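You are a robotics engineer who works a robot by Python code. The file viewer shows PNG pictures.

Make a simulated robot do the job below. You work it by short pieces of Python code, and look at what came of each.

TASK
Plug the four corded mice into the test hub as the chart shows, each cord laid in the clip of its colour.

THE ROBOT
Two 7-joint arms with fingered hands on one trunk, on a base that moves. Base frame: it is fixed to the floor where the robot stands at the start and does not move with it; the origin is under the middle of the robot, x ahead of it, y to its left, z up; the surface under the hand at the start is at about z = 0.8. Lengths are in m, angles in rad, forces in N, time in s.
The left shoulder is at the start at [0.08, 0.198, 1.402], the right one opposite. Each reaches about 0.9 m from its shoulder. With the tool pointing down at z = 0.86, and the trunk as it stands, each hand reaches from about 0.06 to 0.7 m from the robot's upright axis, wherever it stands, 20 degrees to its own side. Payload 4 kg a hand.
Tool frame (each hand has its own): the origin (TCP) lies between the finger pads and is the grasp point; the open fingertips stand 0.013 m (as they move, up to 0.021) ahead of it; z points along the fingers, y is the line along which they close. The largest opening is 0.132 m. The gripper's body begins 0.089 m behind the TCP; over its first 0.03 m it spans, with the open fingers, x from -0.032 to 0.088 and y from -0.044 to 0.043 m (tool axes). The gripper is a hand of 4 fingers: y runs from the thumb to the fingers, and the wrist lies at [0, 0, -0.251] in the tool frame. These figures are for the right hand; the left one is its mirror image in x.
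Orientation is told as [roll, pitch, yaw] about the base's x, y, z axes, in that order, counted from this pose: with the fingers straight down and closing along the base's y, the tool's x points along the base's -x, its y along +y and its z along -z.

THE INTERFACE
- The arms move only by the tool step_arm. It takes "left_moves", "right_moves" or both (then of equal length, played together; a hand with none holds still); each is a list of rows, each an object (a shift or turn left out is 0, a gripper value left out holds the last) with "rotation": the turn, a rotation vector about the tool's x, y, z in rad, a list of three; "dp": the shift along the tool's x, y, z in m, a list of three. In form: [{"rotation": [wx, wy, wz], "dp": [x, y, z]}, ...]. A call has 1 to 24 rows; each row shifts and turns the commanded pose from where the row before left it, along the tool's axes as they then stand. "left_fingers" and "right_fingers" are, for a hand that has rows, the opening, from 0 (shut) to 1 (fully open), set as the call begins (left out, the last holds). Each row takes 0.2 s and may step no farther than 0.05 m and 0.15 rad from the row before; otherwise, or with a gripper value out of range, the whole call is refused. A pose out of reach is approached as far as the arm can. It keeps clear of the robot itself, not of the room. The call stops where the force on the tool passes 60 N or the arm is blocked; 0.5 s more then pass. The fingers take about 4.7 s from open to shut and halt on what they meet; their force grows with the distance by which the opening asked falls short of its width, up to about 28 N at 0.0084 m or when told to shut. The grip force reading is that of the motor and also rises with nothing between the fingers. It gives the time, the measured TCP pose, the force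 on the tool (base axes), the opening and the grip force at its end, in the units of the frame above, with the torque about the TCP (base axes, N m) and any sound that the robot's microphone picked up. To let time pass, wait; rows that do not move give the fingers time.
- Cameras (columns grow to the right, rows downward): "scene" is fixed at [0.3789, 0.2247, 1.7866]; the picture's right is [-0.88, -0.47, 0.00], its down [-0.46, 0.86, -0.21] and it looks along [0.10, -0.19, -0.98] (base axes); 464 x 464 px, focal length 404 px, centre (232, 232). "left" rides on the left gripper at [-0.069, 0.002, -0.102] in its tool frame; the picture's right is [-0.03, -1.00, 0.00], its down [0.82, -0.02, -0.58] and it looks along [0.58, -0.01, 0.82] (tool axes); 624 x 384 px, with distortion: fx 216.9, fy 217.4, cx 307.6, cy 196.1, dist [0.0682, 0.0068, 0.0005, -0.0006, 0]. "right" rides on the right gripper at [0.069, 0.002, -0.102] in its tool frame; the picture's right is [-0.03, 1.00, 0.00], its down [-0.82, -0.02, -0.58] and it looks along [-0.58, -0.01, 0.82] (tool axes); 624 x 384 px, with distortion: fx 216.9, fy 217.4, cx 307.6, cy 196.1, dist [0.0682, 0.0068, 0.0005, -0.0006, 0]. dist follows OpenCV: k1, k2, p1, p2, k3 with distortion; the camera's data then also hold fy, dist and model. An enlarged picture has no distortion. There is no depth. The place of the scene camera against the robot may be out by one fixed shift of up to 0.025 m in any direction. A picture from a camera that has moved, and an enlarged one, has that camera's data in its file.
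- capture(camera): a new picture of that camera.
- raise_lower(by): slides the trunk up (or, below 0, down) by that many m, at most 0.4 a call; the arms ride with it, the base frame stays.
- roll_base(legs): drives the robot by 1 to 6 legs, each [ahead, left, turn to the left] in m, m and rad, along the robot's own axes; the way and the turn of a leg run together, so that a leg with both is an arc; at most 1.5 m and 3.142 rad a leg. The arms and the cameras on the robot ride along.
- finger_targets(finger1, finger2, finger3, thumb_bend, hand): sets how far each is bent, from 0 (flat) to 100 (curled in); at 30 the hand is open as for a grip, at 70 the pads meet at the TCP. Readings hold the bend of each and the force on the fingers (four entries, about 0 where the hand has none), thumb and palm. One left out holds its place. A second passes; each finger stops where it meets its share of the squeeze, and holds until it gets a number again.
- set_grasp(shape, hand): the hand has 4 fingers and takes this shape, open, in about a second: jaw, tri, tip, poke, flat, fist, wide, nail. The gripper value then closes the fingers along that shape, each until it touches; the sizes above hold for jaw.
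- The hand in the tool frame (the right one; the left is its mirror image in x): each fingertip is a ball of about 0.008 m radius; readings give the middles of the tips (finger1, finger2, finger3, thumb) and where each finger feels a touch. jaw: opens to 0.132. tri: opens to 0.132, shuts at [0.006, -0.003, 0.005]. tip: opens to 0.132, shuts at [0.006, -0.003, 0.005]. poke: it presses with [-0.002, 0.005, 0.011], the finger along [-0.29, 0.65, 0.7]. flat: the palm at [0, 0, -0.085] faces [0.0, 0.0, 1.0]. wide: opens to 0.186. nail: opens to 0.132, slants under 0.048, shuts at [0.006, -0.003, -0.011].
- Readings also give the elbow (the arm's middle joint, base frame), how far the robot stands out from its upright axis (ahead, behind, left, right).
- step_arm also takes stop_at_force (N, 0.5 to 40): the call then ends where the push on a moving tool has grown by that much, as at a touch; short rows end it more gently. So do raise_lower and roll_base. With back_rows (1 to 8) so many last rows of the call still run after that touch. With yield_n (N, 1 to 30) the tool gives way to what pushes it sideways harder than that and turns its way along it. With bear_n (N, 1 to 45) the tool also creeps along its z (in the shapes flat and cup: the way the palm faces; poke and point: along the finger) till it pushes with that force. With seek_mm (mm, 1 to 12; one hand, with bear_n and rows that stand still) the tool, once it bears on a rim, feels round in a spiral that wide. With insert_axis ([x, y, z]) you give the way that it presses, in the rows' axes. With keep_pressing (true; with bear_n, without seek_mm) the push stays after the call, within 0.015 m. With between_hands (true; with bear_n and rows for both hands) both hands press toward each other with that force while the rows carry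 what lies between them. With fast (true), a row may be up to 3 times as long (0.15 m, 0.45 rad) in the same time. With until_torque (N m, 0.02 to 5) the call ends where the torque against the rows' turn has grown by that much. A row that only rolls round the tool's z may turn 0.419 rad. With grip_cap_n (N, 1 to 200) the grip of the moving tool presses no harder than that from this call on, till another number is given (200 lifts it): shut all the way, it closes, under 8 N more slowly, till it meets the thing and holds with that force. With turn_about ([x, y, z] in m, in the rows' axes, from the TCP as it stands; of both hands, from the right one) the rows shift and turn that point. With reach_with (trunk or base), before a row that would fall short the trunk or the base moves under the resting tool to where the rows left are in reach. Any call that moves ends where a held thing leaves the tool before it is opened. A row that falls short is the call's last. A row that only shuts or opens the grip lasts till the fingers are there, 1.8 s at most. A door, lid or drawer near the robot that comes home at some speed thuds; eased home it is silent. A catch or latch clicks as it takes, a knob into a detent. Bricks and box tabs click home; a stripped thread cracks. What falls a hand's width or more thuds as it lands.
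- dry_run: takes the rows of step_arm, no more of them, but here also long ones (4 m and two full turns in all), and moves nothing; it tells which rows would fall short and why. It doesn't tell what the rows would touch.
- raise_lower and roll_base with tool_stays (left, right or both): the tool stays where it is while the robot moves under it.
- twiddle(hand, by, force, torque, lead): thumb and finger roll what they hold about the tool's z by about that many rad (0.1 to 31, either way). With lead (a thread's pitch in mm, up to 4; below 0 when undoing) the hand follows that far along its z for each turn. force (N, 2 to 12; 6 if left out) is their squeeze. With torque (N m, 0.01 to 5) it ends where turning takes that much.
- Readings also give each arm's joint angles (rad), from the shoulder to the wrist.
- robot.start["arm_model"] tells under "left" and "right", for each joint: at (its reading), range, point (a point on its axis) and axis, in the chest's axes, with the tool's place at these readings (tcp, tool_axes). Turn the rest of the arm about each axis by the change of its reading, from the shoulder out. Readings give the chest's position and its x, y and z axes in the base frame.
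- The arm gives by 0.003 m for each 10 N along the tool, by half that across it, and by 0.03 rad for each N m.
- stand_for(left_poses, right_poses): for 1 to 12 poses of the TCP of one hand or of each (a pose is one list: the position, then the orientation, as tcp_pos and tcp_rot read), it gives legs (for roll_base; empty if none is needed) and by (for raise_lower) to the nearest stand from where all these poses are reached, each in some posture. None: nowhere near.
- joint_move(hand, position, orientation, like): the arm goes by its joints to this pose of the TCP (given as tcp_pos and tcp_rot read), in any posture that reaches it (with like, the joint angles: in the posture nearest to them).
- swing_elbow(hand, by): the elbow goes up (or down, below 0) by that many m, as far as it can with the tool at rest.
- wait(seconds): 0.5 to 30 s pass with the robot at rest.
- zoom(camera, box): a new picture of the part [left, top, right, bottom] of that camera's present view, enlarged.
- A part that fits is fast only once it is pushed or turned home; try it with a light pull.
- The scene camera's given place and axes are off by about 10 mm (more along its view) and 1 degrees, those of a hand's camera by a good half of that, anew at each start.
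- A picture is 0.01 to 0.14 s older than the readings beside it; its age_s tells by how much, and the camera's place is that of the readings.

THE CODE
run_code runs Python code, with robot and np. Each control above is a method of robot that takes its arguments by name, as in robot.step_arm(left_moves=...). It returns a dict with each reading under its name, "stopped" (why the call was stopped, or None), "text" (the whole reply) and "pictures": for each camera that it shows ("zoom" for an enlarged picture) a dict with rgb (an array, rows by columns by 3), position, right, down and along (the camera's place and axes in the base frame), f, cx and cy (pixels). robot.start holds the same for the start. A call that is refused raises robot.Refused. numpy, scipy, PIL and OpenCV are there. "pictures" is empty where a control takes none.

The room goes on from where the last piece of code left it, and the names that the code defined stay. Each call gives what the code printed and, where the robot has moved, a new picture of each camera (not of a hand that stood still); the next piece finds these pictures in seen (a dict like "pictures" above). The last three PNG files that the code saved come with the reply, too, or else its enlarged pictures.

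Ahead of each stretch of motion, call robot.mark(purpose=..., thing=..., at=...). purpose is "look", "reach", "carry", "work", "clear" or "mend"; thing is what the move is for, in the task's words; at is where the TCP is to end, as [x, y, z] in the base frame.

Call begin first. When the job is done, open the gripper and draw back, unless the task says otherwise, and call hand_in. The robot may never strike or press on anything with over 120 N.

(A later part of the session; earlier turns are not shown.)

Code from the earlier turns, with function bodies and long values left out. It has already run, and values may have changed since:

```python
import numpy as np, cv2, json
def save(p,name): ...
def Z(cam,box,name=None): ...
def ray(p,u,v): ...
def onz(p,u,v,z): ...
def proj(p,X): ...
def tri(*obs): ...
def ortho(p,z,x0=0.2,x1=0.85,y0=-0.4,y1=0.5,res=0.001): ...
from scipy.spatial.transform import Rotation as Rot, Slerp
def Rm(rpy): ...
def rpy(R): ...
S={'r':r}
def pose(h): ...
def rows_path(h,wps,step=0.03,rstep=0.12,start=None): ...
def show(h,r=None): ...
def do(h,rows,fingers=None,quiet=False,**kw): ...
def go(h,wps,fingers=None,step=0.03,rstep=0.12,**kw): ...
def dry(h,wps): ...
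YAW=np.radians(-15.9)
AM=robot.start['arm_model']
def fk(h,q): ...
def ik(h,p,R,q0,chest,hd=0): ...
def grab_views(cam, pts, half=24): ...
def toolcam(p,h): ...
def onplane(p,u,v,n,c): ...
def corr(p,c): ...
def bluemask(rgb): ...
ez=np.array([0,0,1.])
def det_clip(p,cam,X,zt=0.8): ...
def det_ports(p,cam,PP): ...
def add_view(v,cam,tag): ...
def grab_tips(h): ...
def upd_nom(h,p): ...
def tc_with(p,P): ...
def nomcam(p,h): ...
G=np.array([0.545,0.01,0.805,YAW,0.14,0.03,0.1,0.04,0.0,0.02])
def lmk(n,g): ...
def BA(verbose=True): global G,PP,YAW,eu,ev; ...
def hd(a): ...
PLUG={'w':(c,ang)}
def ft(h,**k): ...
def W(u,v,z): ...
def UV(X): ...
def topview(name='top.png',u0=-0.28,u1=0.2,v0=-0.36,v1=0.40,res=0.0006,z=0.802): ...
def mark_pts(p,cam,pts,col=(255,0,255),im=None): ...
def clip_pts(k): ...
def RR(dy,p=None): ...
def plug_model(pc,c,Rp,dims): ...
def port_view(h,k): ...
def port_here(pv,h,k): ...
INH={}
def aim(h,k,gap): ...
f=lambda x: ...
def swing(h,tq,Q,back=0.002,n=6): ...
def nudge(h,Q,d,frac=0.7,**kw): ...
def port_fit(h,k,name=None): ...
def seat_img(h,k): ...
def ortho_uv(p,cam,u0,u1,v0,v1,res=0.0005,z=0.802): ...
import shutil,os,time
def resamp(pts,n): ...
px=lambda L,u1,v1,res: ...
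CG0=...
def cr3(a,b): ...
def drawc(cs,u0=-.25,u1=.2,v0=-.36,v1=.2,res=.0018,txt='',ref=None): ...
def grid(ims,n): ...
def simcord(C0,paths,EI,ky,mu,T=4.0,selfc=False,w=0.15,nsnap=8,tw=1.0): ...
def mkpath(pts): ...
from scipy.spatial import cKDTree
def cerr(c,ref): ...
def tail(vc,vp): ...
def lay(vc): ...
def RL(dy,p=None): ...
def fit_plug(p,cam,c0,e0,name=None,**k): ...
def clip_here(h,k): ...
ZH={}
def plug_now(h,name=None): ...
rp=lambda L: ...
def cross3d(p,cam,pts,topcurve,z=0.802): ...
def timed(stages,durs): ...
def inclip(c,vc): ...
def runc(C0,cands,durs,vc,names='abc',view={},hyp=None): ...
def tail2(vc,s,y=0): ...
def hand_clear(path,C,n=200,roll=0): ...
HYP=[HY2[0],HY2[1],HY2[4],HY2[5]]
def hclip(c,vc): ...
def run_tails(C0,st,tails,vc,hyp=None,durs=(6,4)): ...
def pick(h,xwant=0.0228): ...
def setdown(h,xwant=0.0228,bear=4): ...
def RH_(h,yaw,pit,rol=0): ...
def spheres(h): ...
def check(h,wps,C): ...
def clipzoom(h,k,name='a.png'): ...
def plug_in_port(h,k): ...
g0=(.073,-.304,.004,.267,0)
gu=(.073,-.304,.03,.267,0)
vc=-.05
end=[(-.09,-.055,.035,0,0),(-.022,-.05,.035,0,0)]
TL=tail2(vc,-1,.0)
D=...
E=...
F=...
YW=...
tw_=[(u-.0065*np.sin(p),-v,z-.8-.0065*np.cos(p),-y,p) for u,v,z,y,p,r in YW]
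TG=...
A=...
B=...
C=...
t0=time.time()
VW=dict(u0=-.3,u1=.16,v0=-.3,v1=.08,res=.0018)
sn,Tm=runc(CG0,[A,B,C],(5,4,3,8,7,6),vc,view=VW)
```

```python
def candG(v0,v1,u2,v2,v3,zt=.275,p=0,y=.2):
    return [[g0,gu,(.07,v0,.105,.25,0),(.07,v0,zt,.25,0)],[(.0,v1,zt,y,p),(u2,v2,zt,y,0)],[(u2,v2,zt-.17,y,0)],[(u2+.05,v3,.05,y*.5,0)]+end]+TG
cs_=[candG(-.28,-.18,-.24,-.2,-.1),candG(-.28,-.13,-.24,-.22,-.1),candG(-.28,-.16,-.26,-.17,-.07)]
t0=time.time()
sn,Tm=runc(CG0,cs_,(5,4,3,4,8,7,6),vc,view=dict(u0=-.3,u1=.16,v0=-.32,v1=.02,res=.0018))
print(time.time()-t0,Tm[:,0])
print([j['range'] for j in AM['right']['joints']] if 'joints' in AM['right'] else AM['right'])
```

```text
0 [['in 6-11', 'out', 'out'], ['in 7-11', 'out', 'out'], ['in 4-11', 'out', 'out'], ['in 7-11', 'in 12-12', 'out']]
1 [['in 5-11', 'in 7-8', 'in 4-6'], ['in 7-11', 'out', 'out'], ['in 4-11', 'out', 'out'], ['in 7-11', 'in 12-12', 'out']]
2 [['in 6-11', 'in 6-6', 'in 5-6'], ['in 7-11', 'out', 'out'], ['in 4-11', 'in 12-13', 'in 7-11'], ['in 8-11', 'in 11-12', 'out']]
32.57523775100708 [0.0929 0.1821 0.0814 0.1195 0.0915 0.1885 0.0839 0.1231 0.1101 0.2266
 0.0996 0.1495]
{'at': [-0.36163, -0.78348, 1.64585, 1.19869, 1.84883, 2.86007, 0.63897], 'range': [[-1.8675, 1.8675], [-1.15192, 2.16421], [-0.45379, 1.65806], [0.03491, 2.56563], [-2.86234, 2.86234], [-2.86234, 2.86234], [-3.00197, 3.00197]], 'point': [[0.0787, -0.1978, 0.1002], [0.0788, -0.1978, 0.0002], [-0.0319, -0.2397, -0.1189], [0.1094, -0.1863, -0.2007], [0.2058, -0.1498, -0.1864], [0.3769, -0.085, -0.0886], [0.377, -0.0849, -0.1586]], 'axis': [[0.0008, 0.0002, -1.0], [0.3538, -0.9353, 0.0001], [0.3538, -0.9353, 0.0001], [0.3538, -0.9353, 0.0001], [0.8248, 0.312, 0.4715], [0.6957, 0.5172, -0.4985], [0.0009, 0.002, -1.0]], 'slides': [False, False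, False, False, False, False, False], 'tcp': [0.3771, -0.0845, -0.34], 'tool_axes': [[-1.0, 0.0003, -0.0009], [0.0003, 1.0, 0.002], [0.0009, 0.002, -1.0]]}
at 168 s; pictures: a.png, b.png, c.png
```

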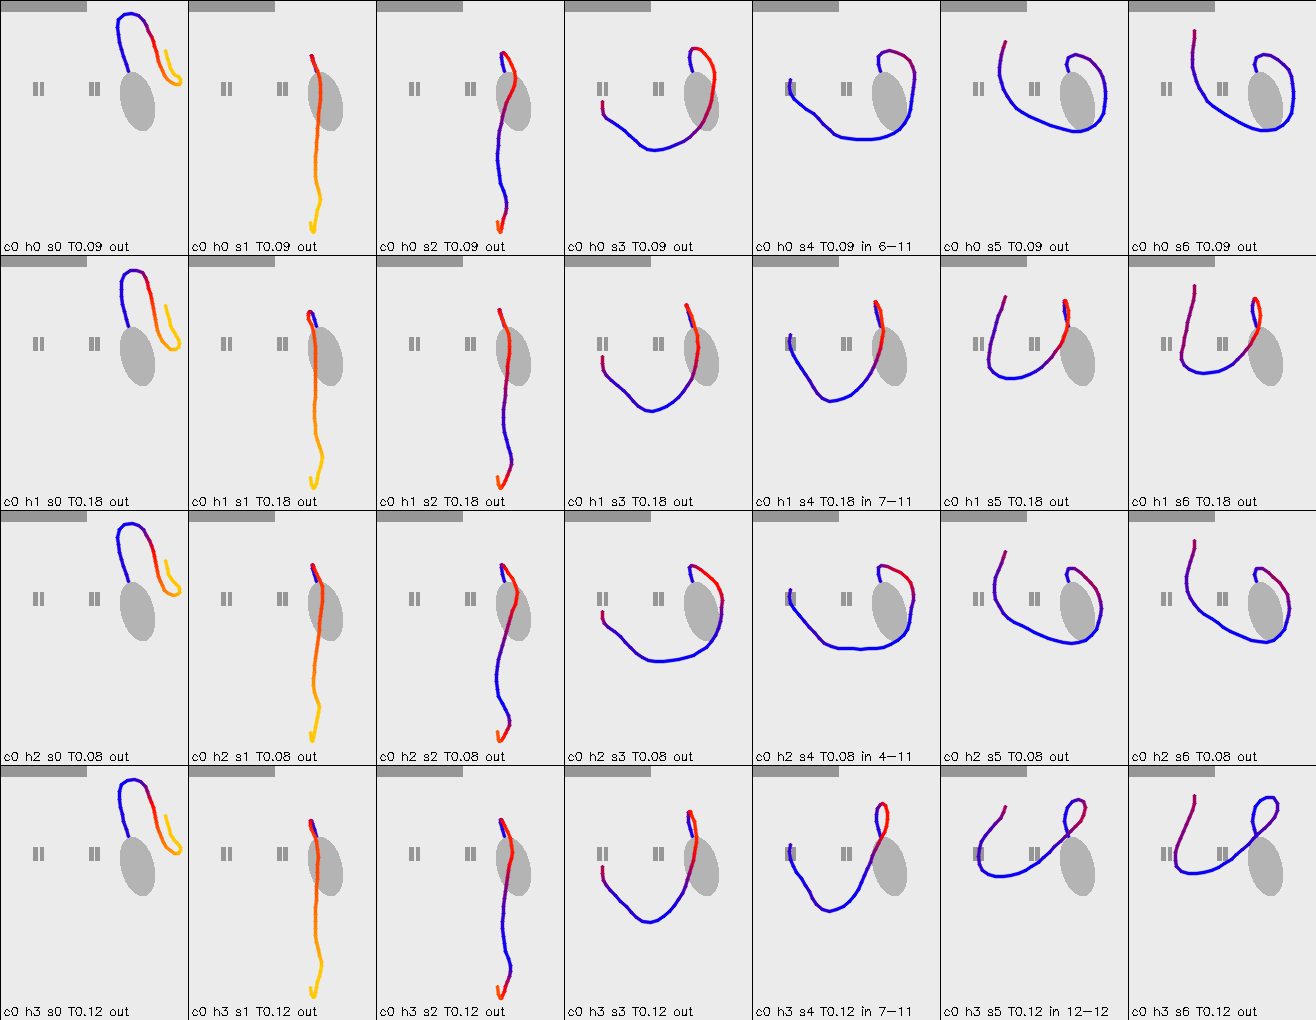

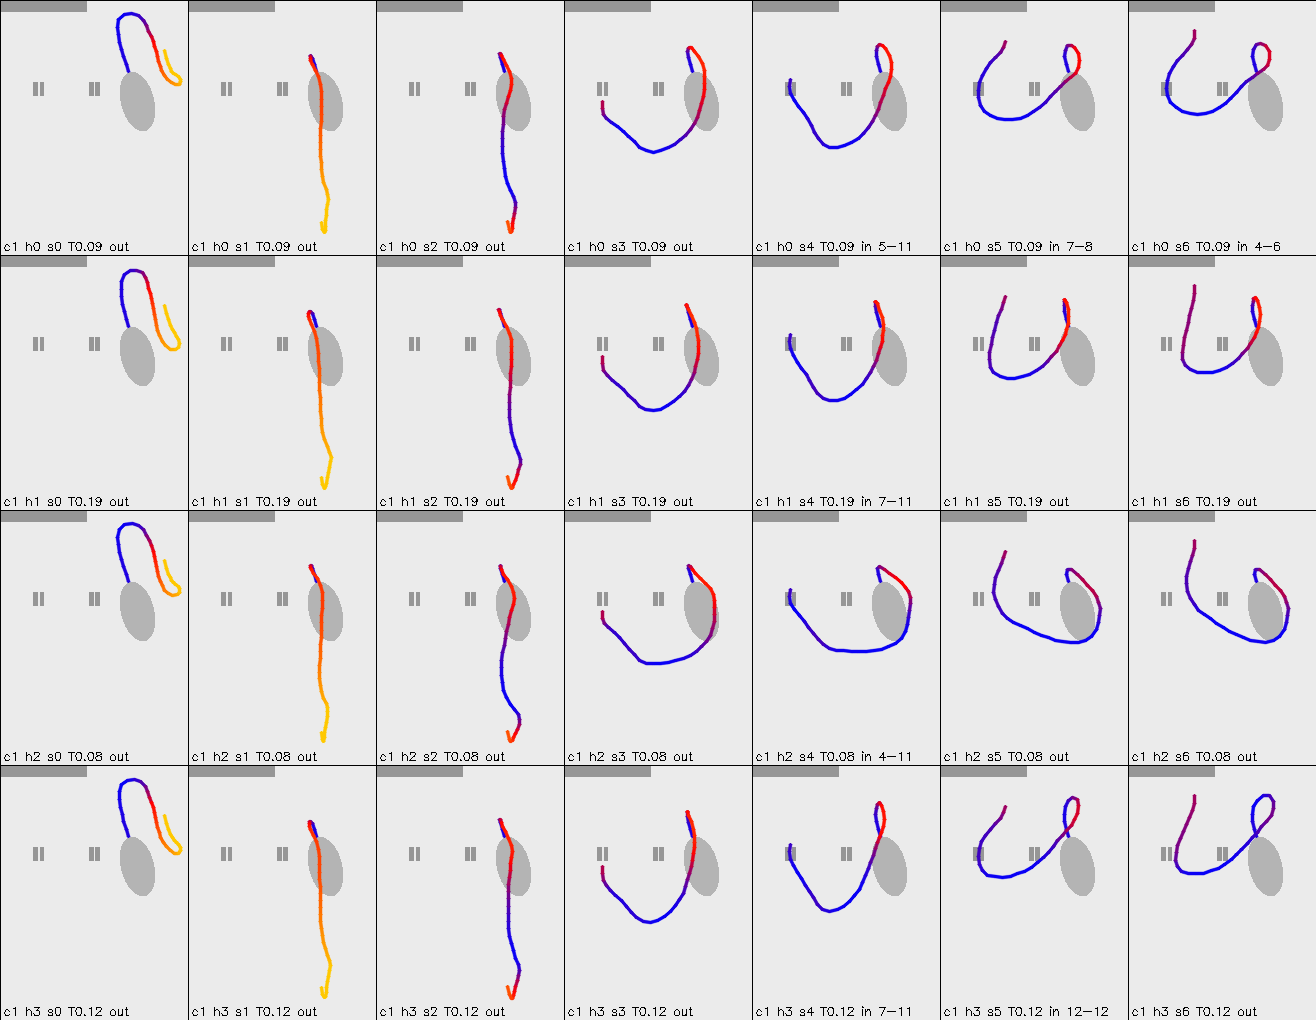

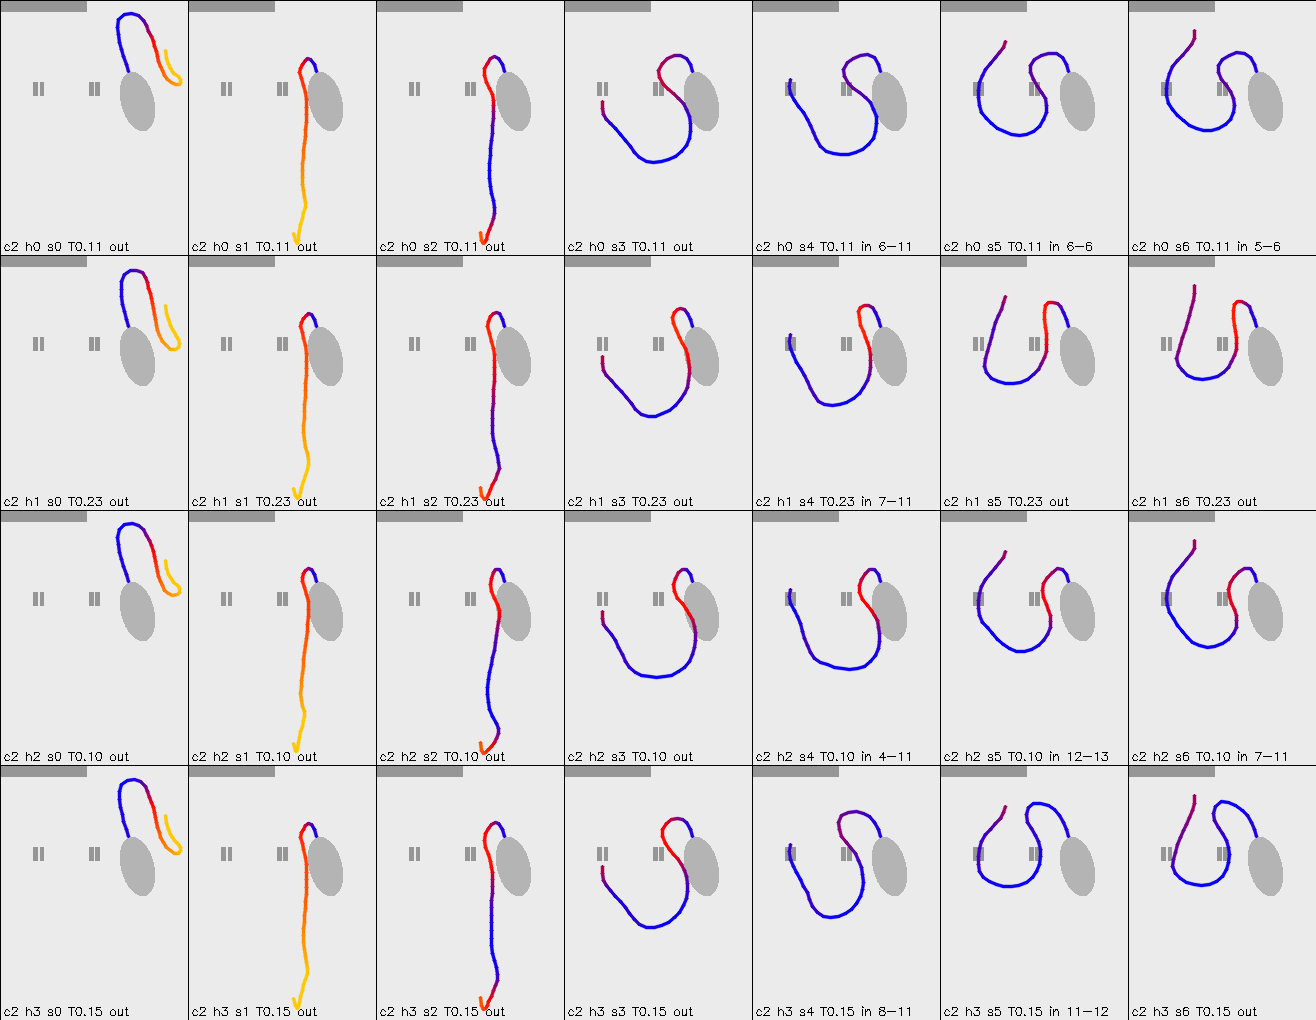

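```python
h='right'; q,R=pose(h); c,a=PLUG['g']; print(c,a,UV(c))
INH[h]=(R.T@(np.array(c)-q),R.T@Rot.from_euler('z',a).as_matrix()); ZH[h]=None
c,Rw,vis=plug_now(h); c,Rw,vis=plug_now(h,'a.png')
q0=np.array(S['r']['right_joint angles']); ch=np.array(S['r']['chest position'])
for u,v,z,y,p in [(.07,-.28,.905,.25,0),(.07,-.28,.915,.25,0),(0,-.16,.91,.2,0),(-.1,-.16,.91,.2,0),(-.2,-.16,.91,.2,0),(-.255,-.16,.91,.2,0),(-.28,-.16,.91,.2,0),(-.28,-.16,.9,.2,0.2),(-.255,-.16,.88,.2,0),(-.2,-.07,.86,.1,0)]:
    qq,e1,e2=ik(h,W(u,v,z),RH_(h,y,p),q0,ch); print(u,v,z,qq.round(2),round(e1,4),round(e2,3)); q0=qq
```

```text
[ 0.5561 -0.3064  0.8049] -0.008080076582406524 [ 0.0947 -0.2968  0.8049]
plug [ 0.0942 -0.2972  0.8034] rpy [-0.0038 -0.027   0.267 ] tip [ 0.1144 -0.2916  0.8039] in hand [-0.0289  0.0031  0.1022] res 0.07
plug [ 0.0966 -0.2965  0.8027] rpy [-0.0036  0.1763  0.2654] tip [ 0.1166 -0.2911  0.799 ] in hand [-0.0314  0.0032  0.1028] res 0.31
0.07 -0.28 0.905 [ 0.19 -0.04  1.39  0.58  2.15  2.51  0.42] 0.0 0.0
0.07 -0.28 0.915 [ 0.19 -0.04  1.42  0.56  2.13  2.54  0.4 ] 0.0 0.0
0 -0.16 0.91 [-0.12 -0.25  1.5   0.74  2.04  2.64  0.66] 0.0 0.0
-0.1 -0.16 0.91 [-0.23 -0.73  1.66  1.11  1.9   2.8   0.64] 0.0 0.0
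-0.2 -0.16 0.91 [-0.43 -1.12  1.64  1.54  1.85  2.86  0.78] 0.0 0.0
-0.255 -0.16 0.91 [-0.6  -1.15  1.43  1.81  1.85  2.86  0.95] 0.0127 0.027
-0.28 -0.16 0.91 [-0.69 -1.15  1.32  1.93  1.85  2.86  1.05] 0.0163 0.04
-0.28 -0.16 0.9 [-0.57 -1.15  1.55  1.55  1.98  2.86  0.98] 0.0334 0.046
-0.255 -0.16 0.88 [-0.6  -1.14  1.38  1.8   1.93  2.78  1.03] 0.0 0.0
-0.2 -0.07 0.86 [-0.65 -0.65  1.29  1.4   1.9   2.8   1.15] 0.0 0.0
at 168 s; pictures: a.png
```

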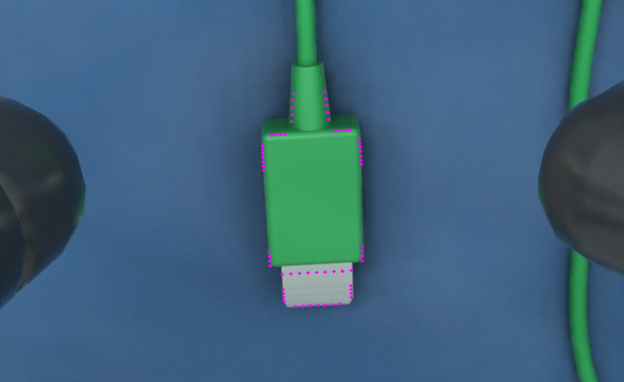

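```python
h='right'; c=W(.0943,-.2971,.804); a=YAW+.267
tr=c-hd(a)*0.023 if len(hd(a))==3 else None; tr[2]=0.829
ql,Rl=pose('left'); tl=W(-.08,.25,.90)
lrows=rows_path('left',[(W(-.03,.09,.88),None,.014),(tl,None,.02)])
q,R=pose(h); n=len(lrows)
rrows=rows_path(h,[(tr,RH_(h,.267,.062),np.linalg.norm(tr-q)/n*1.0001)])
print(n,len(rrows),UV(tr))
print(robot.dry_run(left_moves=lrows,right_moves=rrows)['text'])
robot.mark(purpose='reach',thing='green mouse plug',at=tr.tolist())
S['r']=robot.step_arm(left_moves=lrows,right_moves=rrows,left_fingers=0.8,right_fingers=0.19); show(h); show('left')
q,R=pose(h); INH[h]=(R.T@(c-q),R.T@Rot.from_euler('z',a).as_matrix()); ZH[h]=None
_=plug_now(h,'a.png')
```

```text
12 12 [ 0.0721 -0.3032  0.829 ]
every row is in reach
left fingertips at the last pose, as now bent (base frame): [[0.514, 0.251, 0.894], [0.552, 0.255, 0.892], [0.556, 0.271, 0.892], [0.524, 0.291, 0.894]]
right fingertips at the last pose, as now bent (base frame): [[0.514, -0.277, 0.826], [0.55, -0.279, 0.824], [0.549, -0.333, 0.824], [0.513, -0.333, 0.826]]
t 170.7 stopped None
  tcp_pos [0.5322, -0.3046, 0.8296]
  tcp_rot [-0.006, 0.063, -0.013]
  force [0.7, -0.5, 0.5]
  moment [0.01, 0.0, -0.04]
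  finger_gap 0.0244
  grip_force 0.0
  bend [62.0, 62.0, 63.0, 63.0]
  finger forces [0.1, 0.0, 0.0, 0.0, 0.0, 0.1]
  fingertips [[0.0175, 0.0202, 0.0045], [-0.0178, 0.0195, 0.0045], [-0.0185, -0.0204, 0.0045], [0.0176, -0.02, 0.0053]]
  joint angles [0.223, 0.017, 1.14, 0.632, 2.255, 2.34, 0.489]
  ["left joints allow a turn about the tool's z of: [3.316, -2.967]", "right joints allow a turn about the tool's z of: [2.793, -3.665]", 'chest position: [0.0033, -0.0002, 1.2538]']
t 170.7 stopped None
  tcp_pos [0.5366, 0.2673, 0.8965]
  tcp_rot [-0.003, -0.05, 2.911]
  force [-0.6, 0.7, 0.0]
  moment [0.02, 0.01, 0.01]
  finger_gap 0.1055
  grip_force 0.1
  bend [38.0, 38.0, 38.0, 39.0]
  finger forces [0.0, 0.1, 0.0, 0.0, 0.0, 0.0]
  fingertips [[-0.0189, 0.0614, 0.0066], [0.0181, 0.0606, 0.0044], [0.0184, -0.0614, 0.0063], [-0.0177, -0.0612, 0.0054]]
  joint angles [0.141, 0.012, 1.265, 0.668, 2.03, 2.632, 0.099]
  ["left joints allow a turn about the tool's z of: [3.316, -2.967]", "right joints allow a turn about the tool's z of: [2.793, -3.665]", 'chest position: [0.0033, -0.0002, 1.2538]']
plug [ 0.0947 -0.2976  0.8068] rpy [0.0008 0.0123 0.2667] tip [ 0.115  -0.292   0.8065] in hand [-0.0246 -0.0002  0.0225] res 0.05
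at 171 s; pictures: scene, right, left, a.png
```

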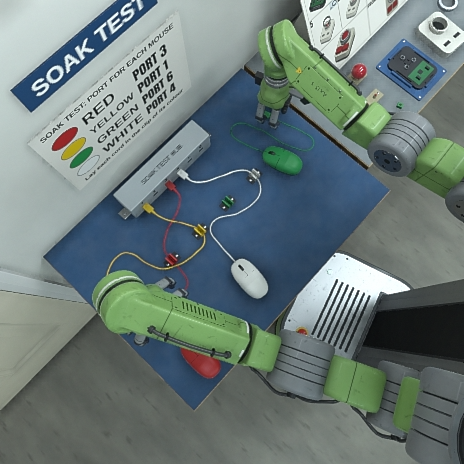

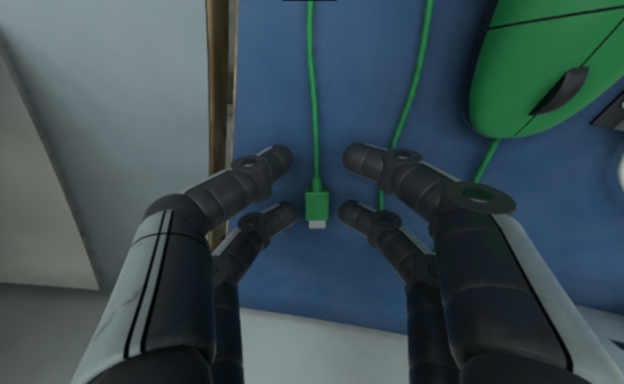

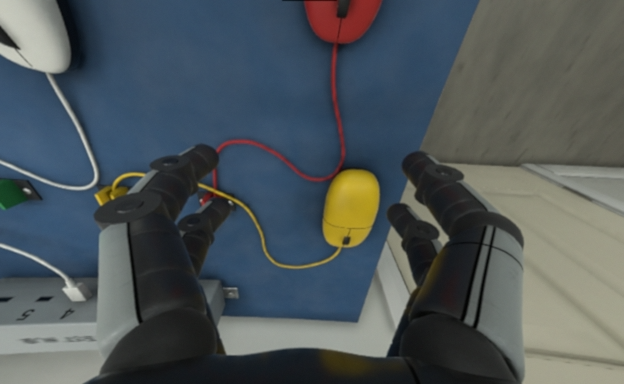

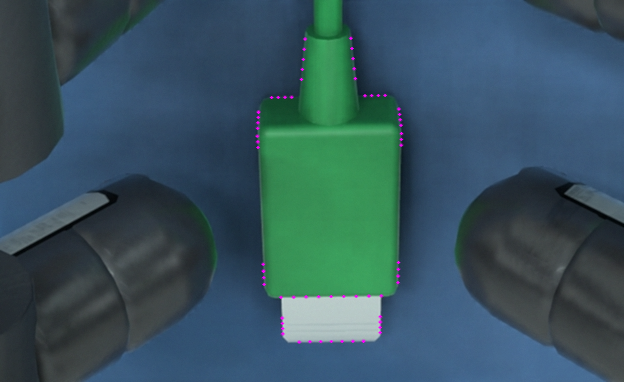

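```python
tvG0=topview('tv.png',-0.25,0.25,-0.36,0.36,0.0006)
setdown(h)
```

```text
t 172.6 stopped None
  tcp_pos [0.5351, -0.3049, 0.8146]
  tcp_rot [-0.006, 0.057, -0.015]
  force [-1.2, -0.5, 4.1]
  moment [0.09, -0.09, 0.01]
  finger_gap 0.0248
  grip_force 0.1
  bend [62.0, 63.0, 63.0, 63.0]
  finger forces [0.0, 3.7, 0.6, 0.1, 0.0, 0.0]
  fingertips [[0.0175, 0.0202, 0.0045], [-0.0178, 0.0195, 0.0045], [-0.0185, -0.0204, 0.0045], [0.0176, -0.02, 0.0053]]
  joint angles [0.225, 0.031, 1.084, 0.651, 2.29, 2.29, 0.52]
  ['left_mean force: [-0.02, 0.11, -0.11]', 'right_mean force: [-1.84, 0.67, 6.32]', 'right_touch: [-, [-0.0235, 0.0194, 0.0137], [-0.0228, -0.0191, 0.0147], -]', "right joints allow a turn about the tool's z of: [2.793, -3.665]", 'chest position: [0.0029, 0.0003, 1.2537]']
plug [ 0.0935 -0.2972  0.8048] rpy [-0.0032  0.0131  0.2671] tip [ 0.1137 -0.2916  0.8045] in hand [-0.0215  0.0001  0.0091] res 0.09
plug [ 0.0935 -0.2972  0.8047] rpy [-0.004   0.0123  0.267 ] tip [ 0.1137 -0.2916  0.8045] in hand [-0.0215  0.      0.0091] res 0.07
at 173 s; pictures: scene, right, tv.png, a.png
```

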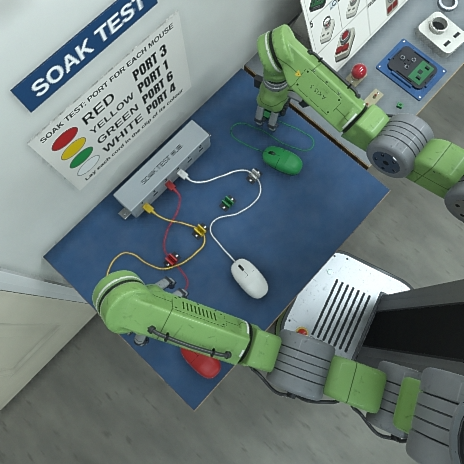

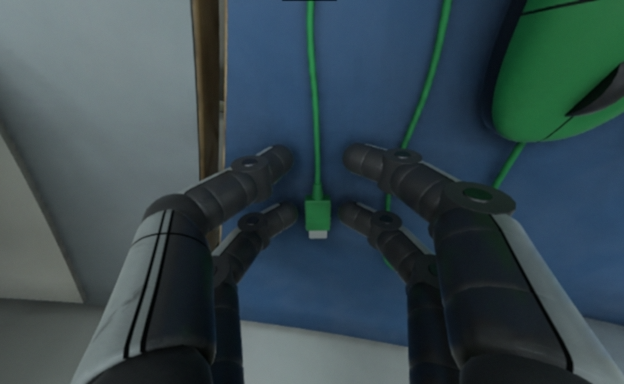

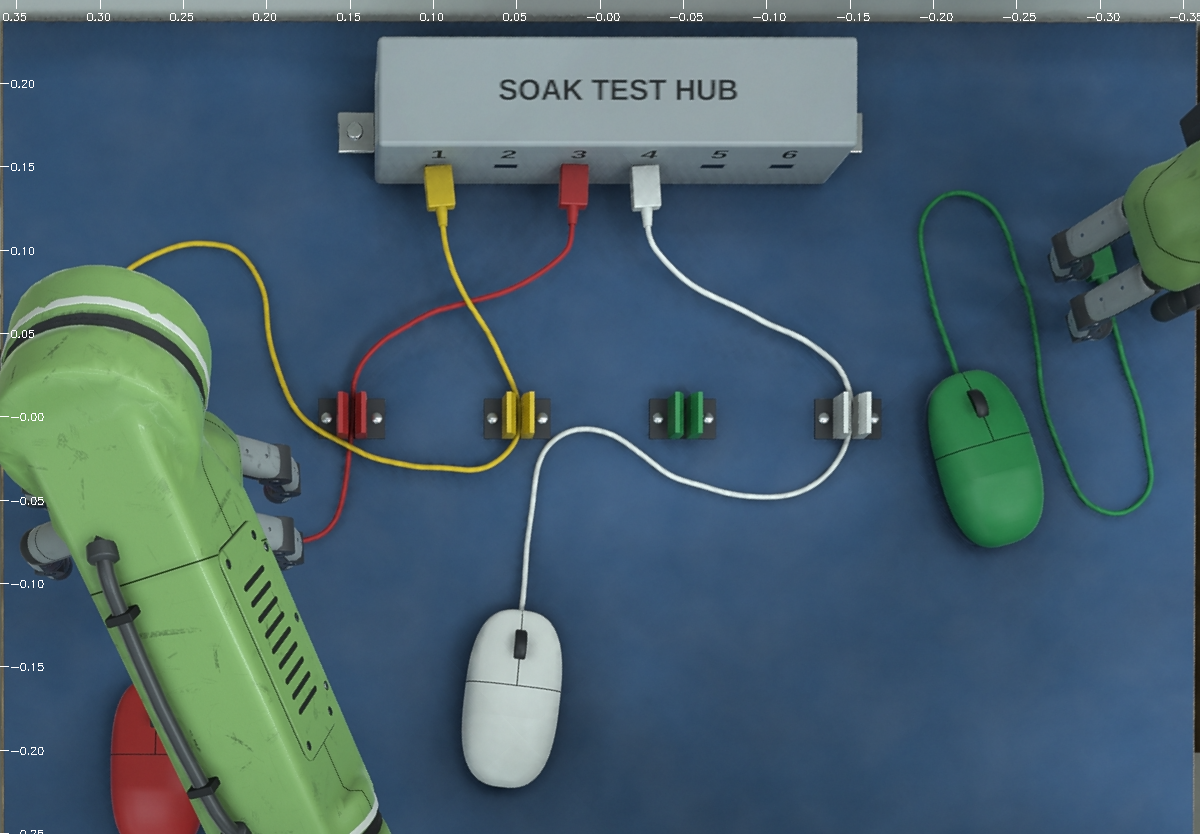

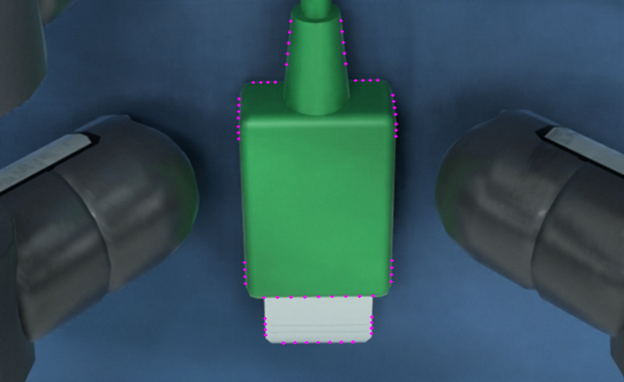

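```python
ft(h,finger2=66,finger3=66)
_=plug_now(h,'a.png')
```

```text
t 173.9 stopped None
  tcp_pos [0.5335, -0.3064, 0.8141]
  tcp_rot [-0.006, 0.059, -0.014]
  force [0.3, 0.4, 1.7]
  moment [-0.01, -0.02, -0.01]
  finger_gap 0.026
  grip_force 2.1
  bend [62.0, 67.0, 66.0, 63.0]
  finger forces [0.0, 1.8, 2.3, 0.0, 0.0, 0.0]
  fingertips [[0.0175, 0.0202, 0.0045], [-0.0175, 0.0147, 0.0029], [-0.0183, -0.0143, 0.0039], [0.0176, -0.02, 0.0053]]
  joint angles [0.225, 0.03, 1.082, 0.651, 2.288, 2.29, 0.522]
  ['left_mean force: [-0.21, -0.08, 0.22]', 'right_mean force: [-0.12, 1.13, 4.06]', 'right_touch: [-, [-0.0202, 0.0098, 0.0069], [-0.0213, -0.0108, 0.0076], -]', 'chest position: [0.0034, -0.0002, 1.2537]']
plug [ 0.0929 -0.2978  0.8056] rpy [0.0365 0.0154 0.2593] tip [ 0.1132 -0.2924  0.8052] in hand [-0.0216  0.0002  0.0071] res 0.07
at 174 s; pictures: scene, a.png
```

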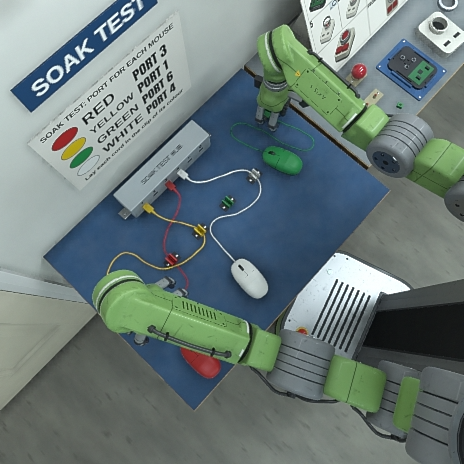

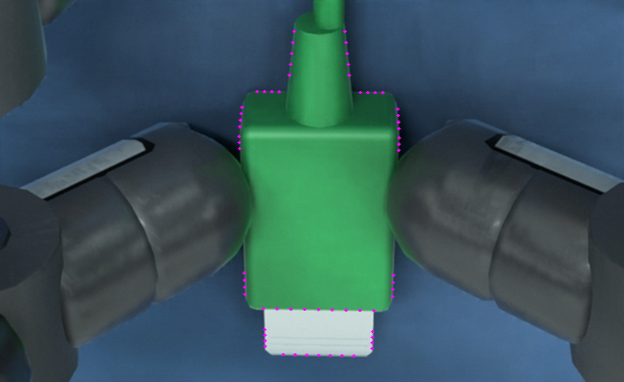

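```python
ft(h,finger2=74,finger3=74)
_=plug_now(h,'a.png')
```

```text
t 175.2 stopped None
  tcp_pos [0.5334, -0.3044, 0.8163]
  tcp_rot [-0.003, 0.056, -0.013]
  force [-0.4, 2.1, 4.6]
  moment [0.09, -0.14, 0.07]
  finger_gap 0.0259
  grip_force 9.1
  bend [62.0, 65.0, 68.0, 63.0]
  finger forces [0.0, 11.2, 6.9, 0.0, 0.1, 0.0]
  fingertips [[0.0175, 0.0202, 0.0045], [-0.0186, 0.0144, 0.0059], [-0.0176, -0.0116, 0.0067], [0.0176, -0.02, 0.0053]]
  joint angles [0.225, 0.03, 1.087, 0.651, 2.29, 2.293, 0.518]
  ['left_mean force: [-0.07, -0.38, 0.18]', 'right_mean force: [-0.56, 1.76, 6.13]', 'right_touch: [-, [-0.0202, 0.0111, 0.0104], [-0.0196, -0.0065, 0.0066], -]', 'chest position: [0.0024, 0.0002, 1.2531]']
plug [ 0.098  -0.2931  0.8049] rpy [ 0.1478 -0.0418  0.2674] tip [ 0.1182 -0.2876  0.8058] in hand [-0.027   0.0016  0.0117] res 0.23
at 175 s; pictures: scene, a.png
```

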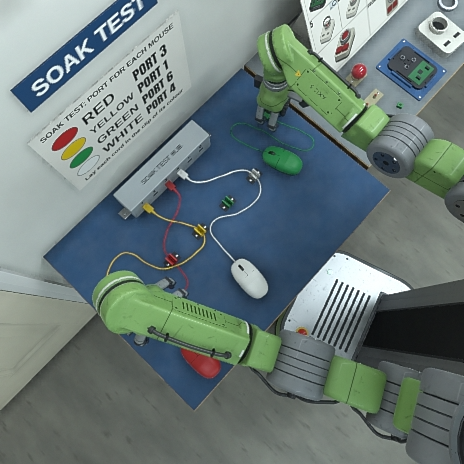

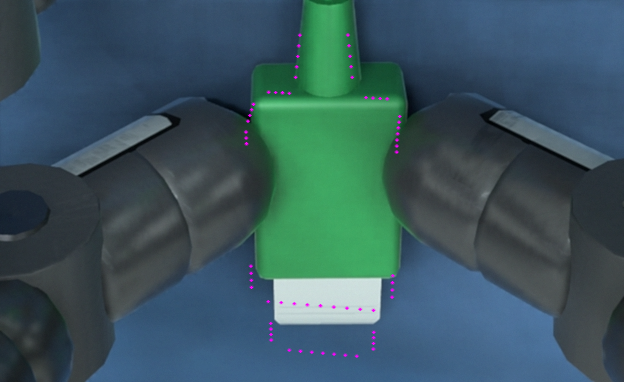

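```python
q,R=pose(h); INH[h]=(np.array([-.0216,.001,.0115]),R.T@Rot.from_euler('z',a).as_matrix())
_=plug_now(h); _=plug_now(h,'a.png')
print(S['r']['text'])
u,v=proj(corr(robot.capture(camera='scene')['pictures']['scene'],'scene'),W(.094,-.297,.805))[0]
_=Z('scene',[int(u-25),int(v-25),int(u+25),int(v+25)],'b.png')
```

```text
plug [ 0.0927 -0.2943  0.8069] rpy [0.0026 0.0143 0.264 ] tip [ 0.1129 -0.2888  0.8066] in hand [-0.0214  0.0018  0.01  ] res 0.07
plug [ 0.0927 -0.2943  0.8068] rpy [-0.0025  0.0134  0.2637] tip [ 0.1129 -0.2888  0.8066] in hand [-0.0214  0.0018  0.01  ] res 0.09
clock: 175.2
left_tcp_pos: [0.5364, 0.2678, 0.8965]
left_tcp_rot: [-0.005, -0.048, 2.911]
left_force: [0.3, 0.7, -0.4]
left_mean force: [-0.07, -0.38, 0.18]
left_moment: [-0.01, 0.02, 0.01]
left_finger_gap: 0.1055
left_grip_force: 0.1
left_shape: jaw
left_bend: [38.0, 38.0, 38.0, 39.0]
left_finger forces: [0.0, 0.0, 0.1, 0.1, 0.0, 0.1]
left_fingertips: [[-0.0189, 0.0614, 0.0066], [0.0181, 0.0606, 0.0044], [0.0184, -0.0614, 0.0063], [-0.0177, -0.0612, 0.0054]]
left_joint angles: [0.141, 0.014, 1.264, 0.668, 2.03, 2.632, 0.099]
left_elbow: [0.2527, 0.2214, 1.0701]
right_tcp_pos: [0.5334, -0.3044, 0.8163]
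right_tcp_rot: [-0.003, 0.056, -0.013]
right_force: [-0.4, 2.1, 4.6]
right_mean force: [-0.56, 1.76, 6.13]
right_moment: [0.09, -0.14, 0.07]
right_finger_gap: 0.0259
right_grip_force: 9.1
right_shape: fingers
right_bend: [62.0, 65.0, 68.0, 63.0]
right_finger forces: [0.0, 11.2, 6.9, 0.0, 0.1, 0.0]
right_fingertips: [[0.0175, 0.0202, 0.0045], [-0.0186, 0.0144, 0.0059], [-0.0176, -0.0116, 0.0067], [0.0176, -0.02, 0.0053]]
right_touch: [-, [-0.0202, 0.0111, 0.0104], [-0.0196, -0.0065, 0.0066], -]
right_joint angles: [0.225, 0.03, 1.087, 0.651, 2.29, 2.293, 0.518]
right_elbow: [0.2454, -0.2376, 1.0422]
trunk travel left (down, up): [-0.659, 0.181]
robot x, y, heading: [0.0013, -0.0008, 0.002]
stands out: [0.609, 0.275, 0.346, 0.365]
chest position: [0.0024, 0.0002, 1.2531]
chest axes: [[1.0, 0.0, -0.0019], [0.0, 1.0, -0.0006], [0.0019, 0.0006, 1.0]]
at 175 s; pictures: a.png, b.png
```

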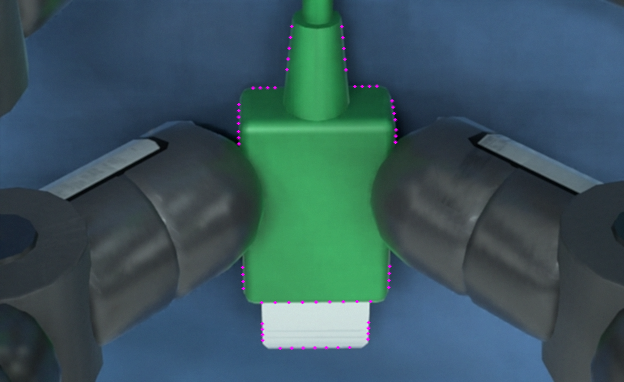

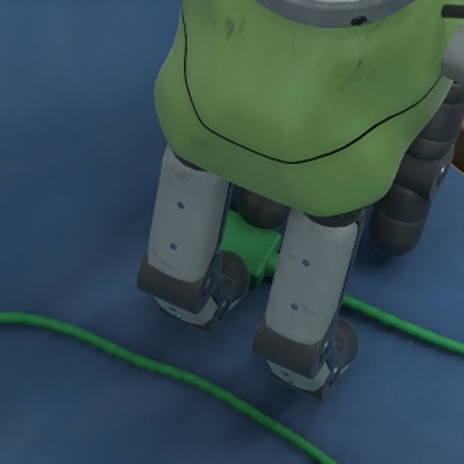

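```python
robot.mark(purpose='carry',thing='green mouse plug and cord',at=W(-.255,-.16,.89).tolist())
q,R=pose(h)
go(h,[(q+ez*.004,None,.002),(q+ez*.016,None,.004)])
_=plug_now(h); _=plug_now(h,'a.png')
```

```text
t 176.5 stopped None
  tcp_pos [0.5319, -0.3058, 0.828]
  tcp_rot [-0.003, 0.056, -0.013]
  force [0.5, 0.3, 0.4]
  moment [-0.02, -0.02, 0.02]
  finger_gap 0.0259
  grip_force 6.7
  bend [62.0, 65.0, 68.0, 63.0]
  finger forces [0.0, 6.4, 6.4, 0.0, 0.0, 0.1]
  fingertips [[0.0175, 0.0202, 0.0045], [-0.0186, 0.0144, 0.0059], [-0.0176, -0.0116, 0.0067], [0.0176, -0.02, 0.0053]]
  joint angles [0.227, 0.019, 1.127, 0.646, 2.262, 2.334, 0.49]
  ['right_touch: [-, [-0.019, 0.0101, 0.0068], [-0.0192, -0.0061, 0.0084], -]', "right joints allow a turn about the tool's z of: [2.967, -3.665]", 'chest position: [0.0035, -0.0001, 1.2532]']
plug [ 0.0924 -0.2955  0.8154] rpy [0.0076 0.0065 0.2625] tip [ 0.1127 -0.29    0.8152] in hand [-0.0218  0.0018  0.0108] res 0.16
plug [ 0.0924 -0.2955  0.8154] rpy [0.005  0.0063 0.2627] tip [ 0.1127 -0.29    0.8153] in hand [-0.0218  0.0018  0.0108] res 0.18
at 177 s; pictures: scene, right, a.png
```

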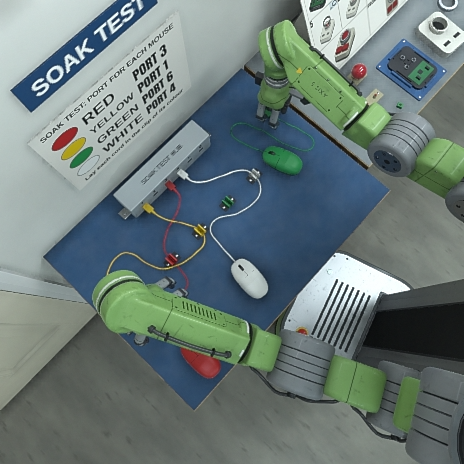

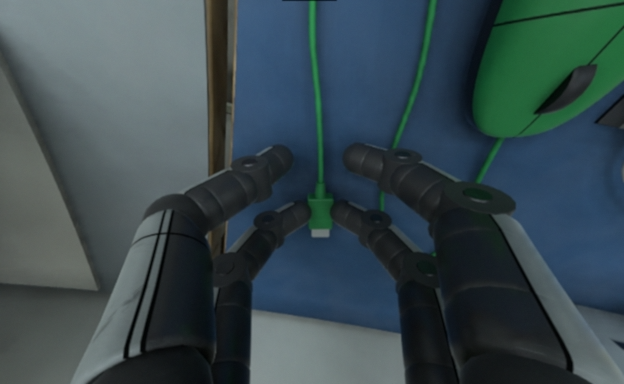

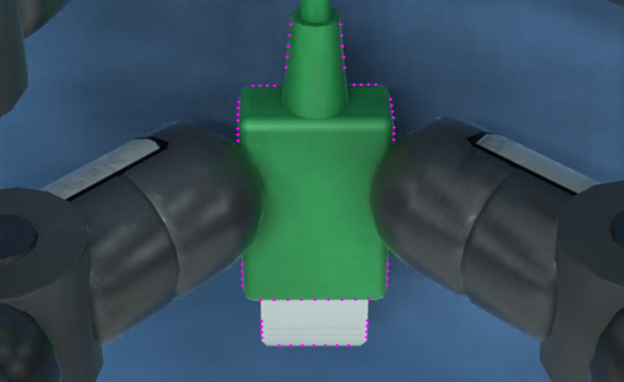

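```python
q,R=pose(h)
go(h,[(q+ez*.012,None,.006),(W(.07,-.275,.915),RH_(h,.25,0),.014)],quiet=True)
print(S['r']['stopped'],S['r']['right_finger forces'],S['r']['right_fingertips'],S['r']['clock'])
if S['r']['stopped'] is None and min(S['r']['right_finger forces'][1:3])>5:
    S['r']=robot.raise_lower(by=0.17); show(h)
_=plug_now(h,'a.png')
tvG1=topview('tv.png',-0.2,0.25,-0.5,0.1,0.0006)
```

```text
None [0.0, 6.3, 6.3, 0.1, 0.0, 0.0] [[0.0175, 0.0202, 0.0045], [-0.0186, 0.0144, 0.0059], [-0.0176, -0.0116, 0.0067], [0.0176, -0.02, 0.0053]] 178.5
t 181.1 stopped None
  tcp_pos [0.5422, -0.2784, 1.0865]
  tcp_rot [-0.002, 0.007, -0.019]
  force [-0.4, 0.6, 0.3]
  moment [0.0, 0.0, 0.02]
  finger_gap 0.026
  grip_force 6.8
  bend [62.0, 65.0, 68.0, 63.0]
  finger forces [0.0, 6.3, 6.3, 0.0, 0.1, 0.0]
  fingertips [[0.0175, 0.0202, 0.0045], [-0.0186, 0.0144, 0.0059], [-0.0176, -0.0116, 0.0067], [0.0176, -0.02, 0.0053]]
  joint angles [0.173, -0.009, 1.407, 0.55, 2.115, 2.55, 0.394]
  ['right_touch: [-, [-0.0187, 0.0097, 0.0084], [-0.0196, -0.0064, 0.0087], -]', 'chest position: [0.0043, 0.0003, 1.4203]']
plug [ 0.0954 -0.2669  1.0749] rpy [ 0.0074 -0.0804  0.2536] tip [ 0.1157 -0.2616  1.0766] in hand [-0.0222  0.0018  0.0112] res 0.06
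at 181 s; pictures: scene, right, left, a.png, tv.png
```

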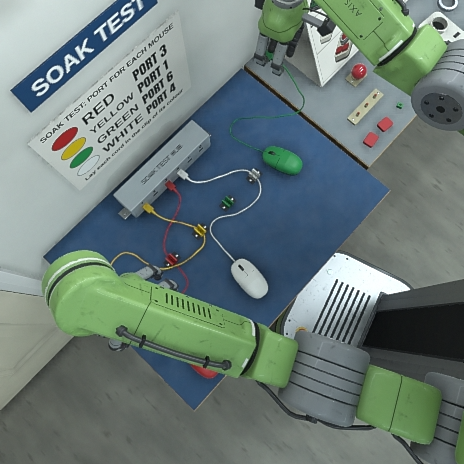

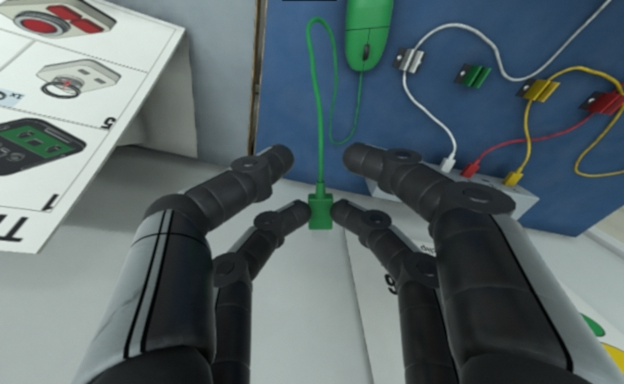

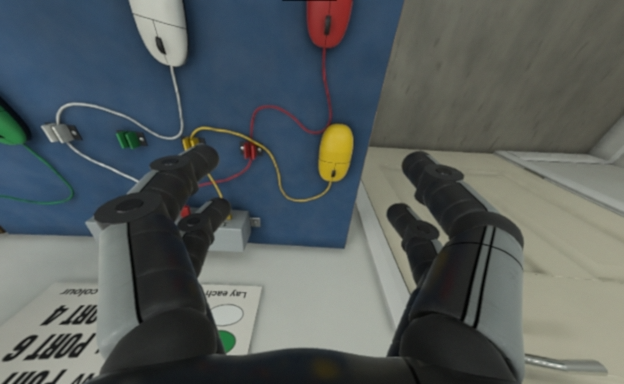

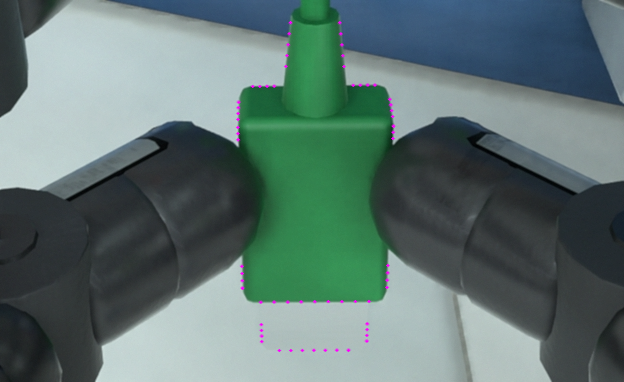

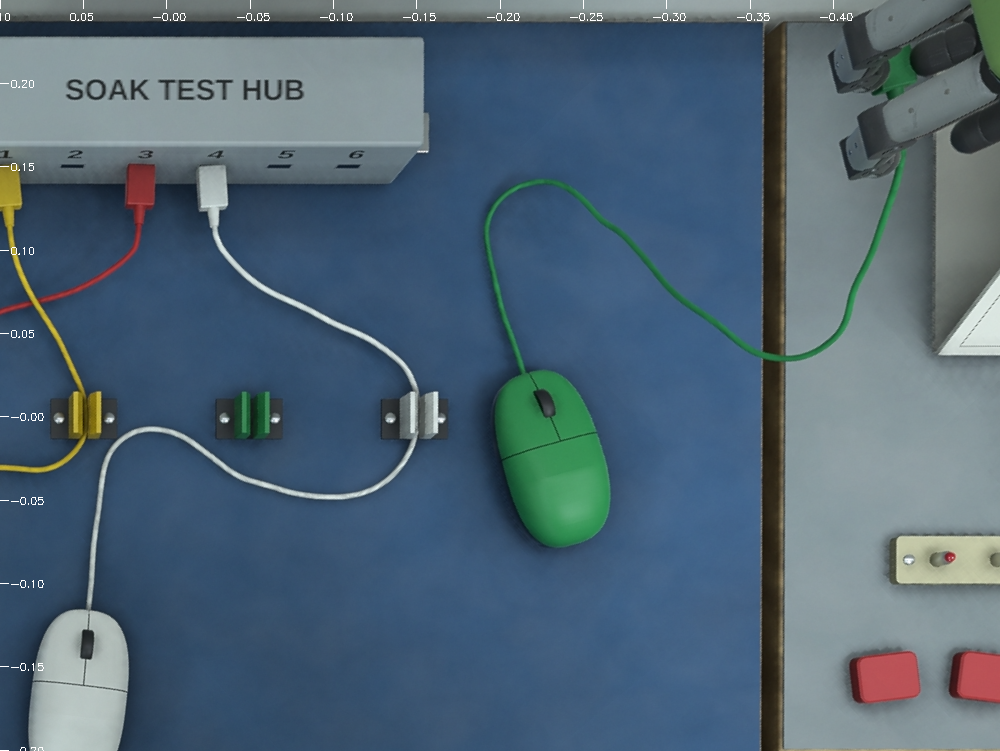

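```python
scam=corr(seen['scene'],'scene'); cpos=UV(scam['position'])-[0,0,.8]
def shadow(X): return cpos[:2]+(X[:,:2]-cpos[:2])*((cpos[2]-.002)/(cpos[2]-X[:,2]))[:,None]
pxs=np.array([(524,372),(510,335),(498,292),(489,250),(488,220),(500,197),(522,184),(548,181),(578,193),(605,220),(630,240),(668,285),(715,317),(750,350),(782,359),(815,352),(843,328),(855,285),(876,245),(893,195),(903,155)])
refG=np.c_[.25-pxs[:,1]*.0006,.1-pxs[:,0]*.0006]
def dens(P,n=200):
    s=np.r_[0,np.cumsum(np.linalg.norm(np.diff(P,axis=0),axis=1))]; t=np.linspace(0,s[-1],n); return np.stack([np.interp(t,s,P[:,j]) for j in range(P.shape[1])],1)
refG=dens(refG,60)
lift=[(0,*g0),(1.3,.071,-.301,.015,.263,0),(1.9,.071,-.3,.027,.263,0),(3.2,.074,-.272,.104,.25,-.07),(3.5,.074,-.272,.104,.25,-.07),(5.5,.074,-.272,.273,.25,-.08),(6,.074,-.272,.273,.25,-.08)]
rng=np.random.default_rng(1); N=96
P_=np.c_[np.exp(rng.uniform(np.log(5e-5),np.log(6e-4),N)),rng.choice([0,.5,1.5,3,6],N),rng.uniform(.3,1,N),np.exp(rng.uniform(np.log(.3),np.log(6),N)),np.zeros(N),rng.choice([0,0,1e-5,2e-5,5e-5],N)]
P_[:4]=HYP
sn,Tm=simcord(CG0,[mkpath(lift)]*N,P_[:,0],P_[:,1],P_[:,2],T=6,tau=P_[:,3],E0=P_[:,4],E1=P_[:,5],snapt=[6],selfc=False)
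stG=[x.copy() for x in S['state']]
er=np.array([np.sqrt((cKDTree(dens(shadow(np.nan_to_num(sn[-1,i])),400)).query(refG)[0]**2).mean()) if np.isfinite(sn[-1,i]).all() else 1 for i in range(N)])
print(er[:4]); o=np.argsort(er)
for i in o[:14]: print(i,'%.1f mm'%(er[i]*1e3),'EI %.1e ky %.1f mu %.2f tau %.2f E1 %.0e'%tuple(P_[i,[0,1,2,3,5]]))
im=tvG1.copy()
for i,col in zip([o[0],0,1,2,3],[(255,255,255),(255,0,0),(255,255,0),(255,0,255),(0,0,0)]):
    s=shadow(sn[-1,i]); cv2.polylines(im,[np.c_[(.1-s[:,1])/.0006,(.25-s[:,0])/.0006].astype(np.int32)],False,col,1,cv2.LINE_AA)
save(im,'a.png'); PG=P_.copy(); erG=er.copy()
```

```text
[0.006  0.0044 0.0055 0.0038]
22 2.5 mm EI 1.7e-04 ky 6.0 mu 0.58 tau 0.77 E1 1e-05
32 2.5 mm EI 2.4e-04 ky 6.0 mu 0.31 tau 0.83 E1 0e+00
74 2.6 mm EI 2.2e-04 ky 6.0 mu 0.77 tau 0.99 E1 0e+00
83 2.8 mm EI 8.5e-05 ky 6.0 mu 0.39 tau 0.30 E1 5e-05
51 2.8 mm EI 3.5e-04 ky 6.0 mu 0.61 tau 0.32 E1 0e+00
25 2.9 mm EI 3.0e-04 ky 6.0 mu 0.99 tau 0.36 E1 0e+00
80 3.1 mm EI 2.6e-04 ky 3.0 mu 0.40 tau 0.57 E1 5e-05
71 3.1 mm EI 1.7e-04 ky 1.5 mu 0.73 tau 1.61 E1 2e-05
7 3.1 mm EI 1.4e-04 ky 3.0 mu 0.58 tau 0.40 E1 5e-05
92 3.2 mm EI 1.3e-04 ky 1.5 mu 0.77 tau 3.35 E1 2e-05
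37 3.2 mm EI 1.9e-04 ky 3.0 mu 0.61 tau 1.94 E1 0e+00
55 3.2 mm EI 6.1e-05 ky 0.5 mu 0.46 tau 5.12 E1 5e-05
27 3.2 mm EI 9.9e-05 ky 0.5 mu 0.55 tau 5.37 E1 2e-05
91 3.3 mm EI 7.8e-05 ky 1.5 mu 0.86 tau 1.69 E1 5e-05
at 181 s; pictures: a.png
```

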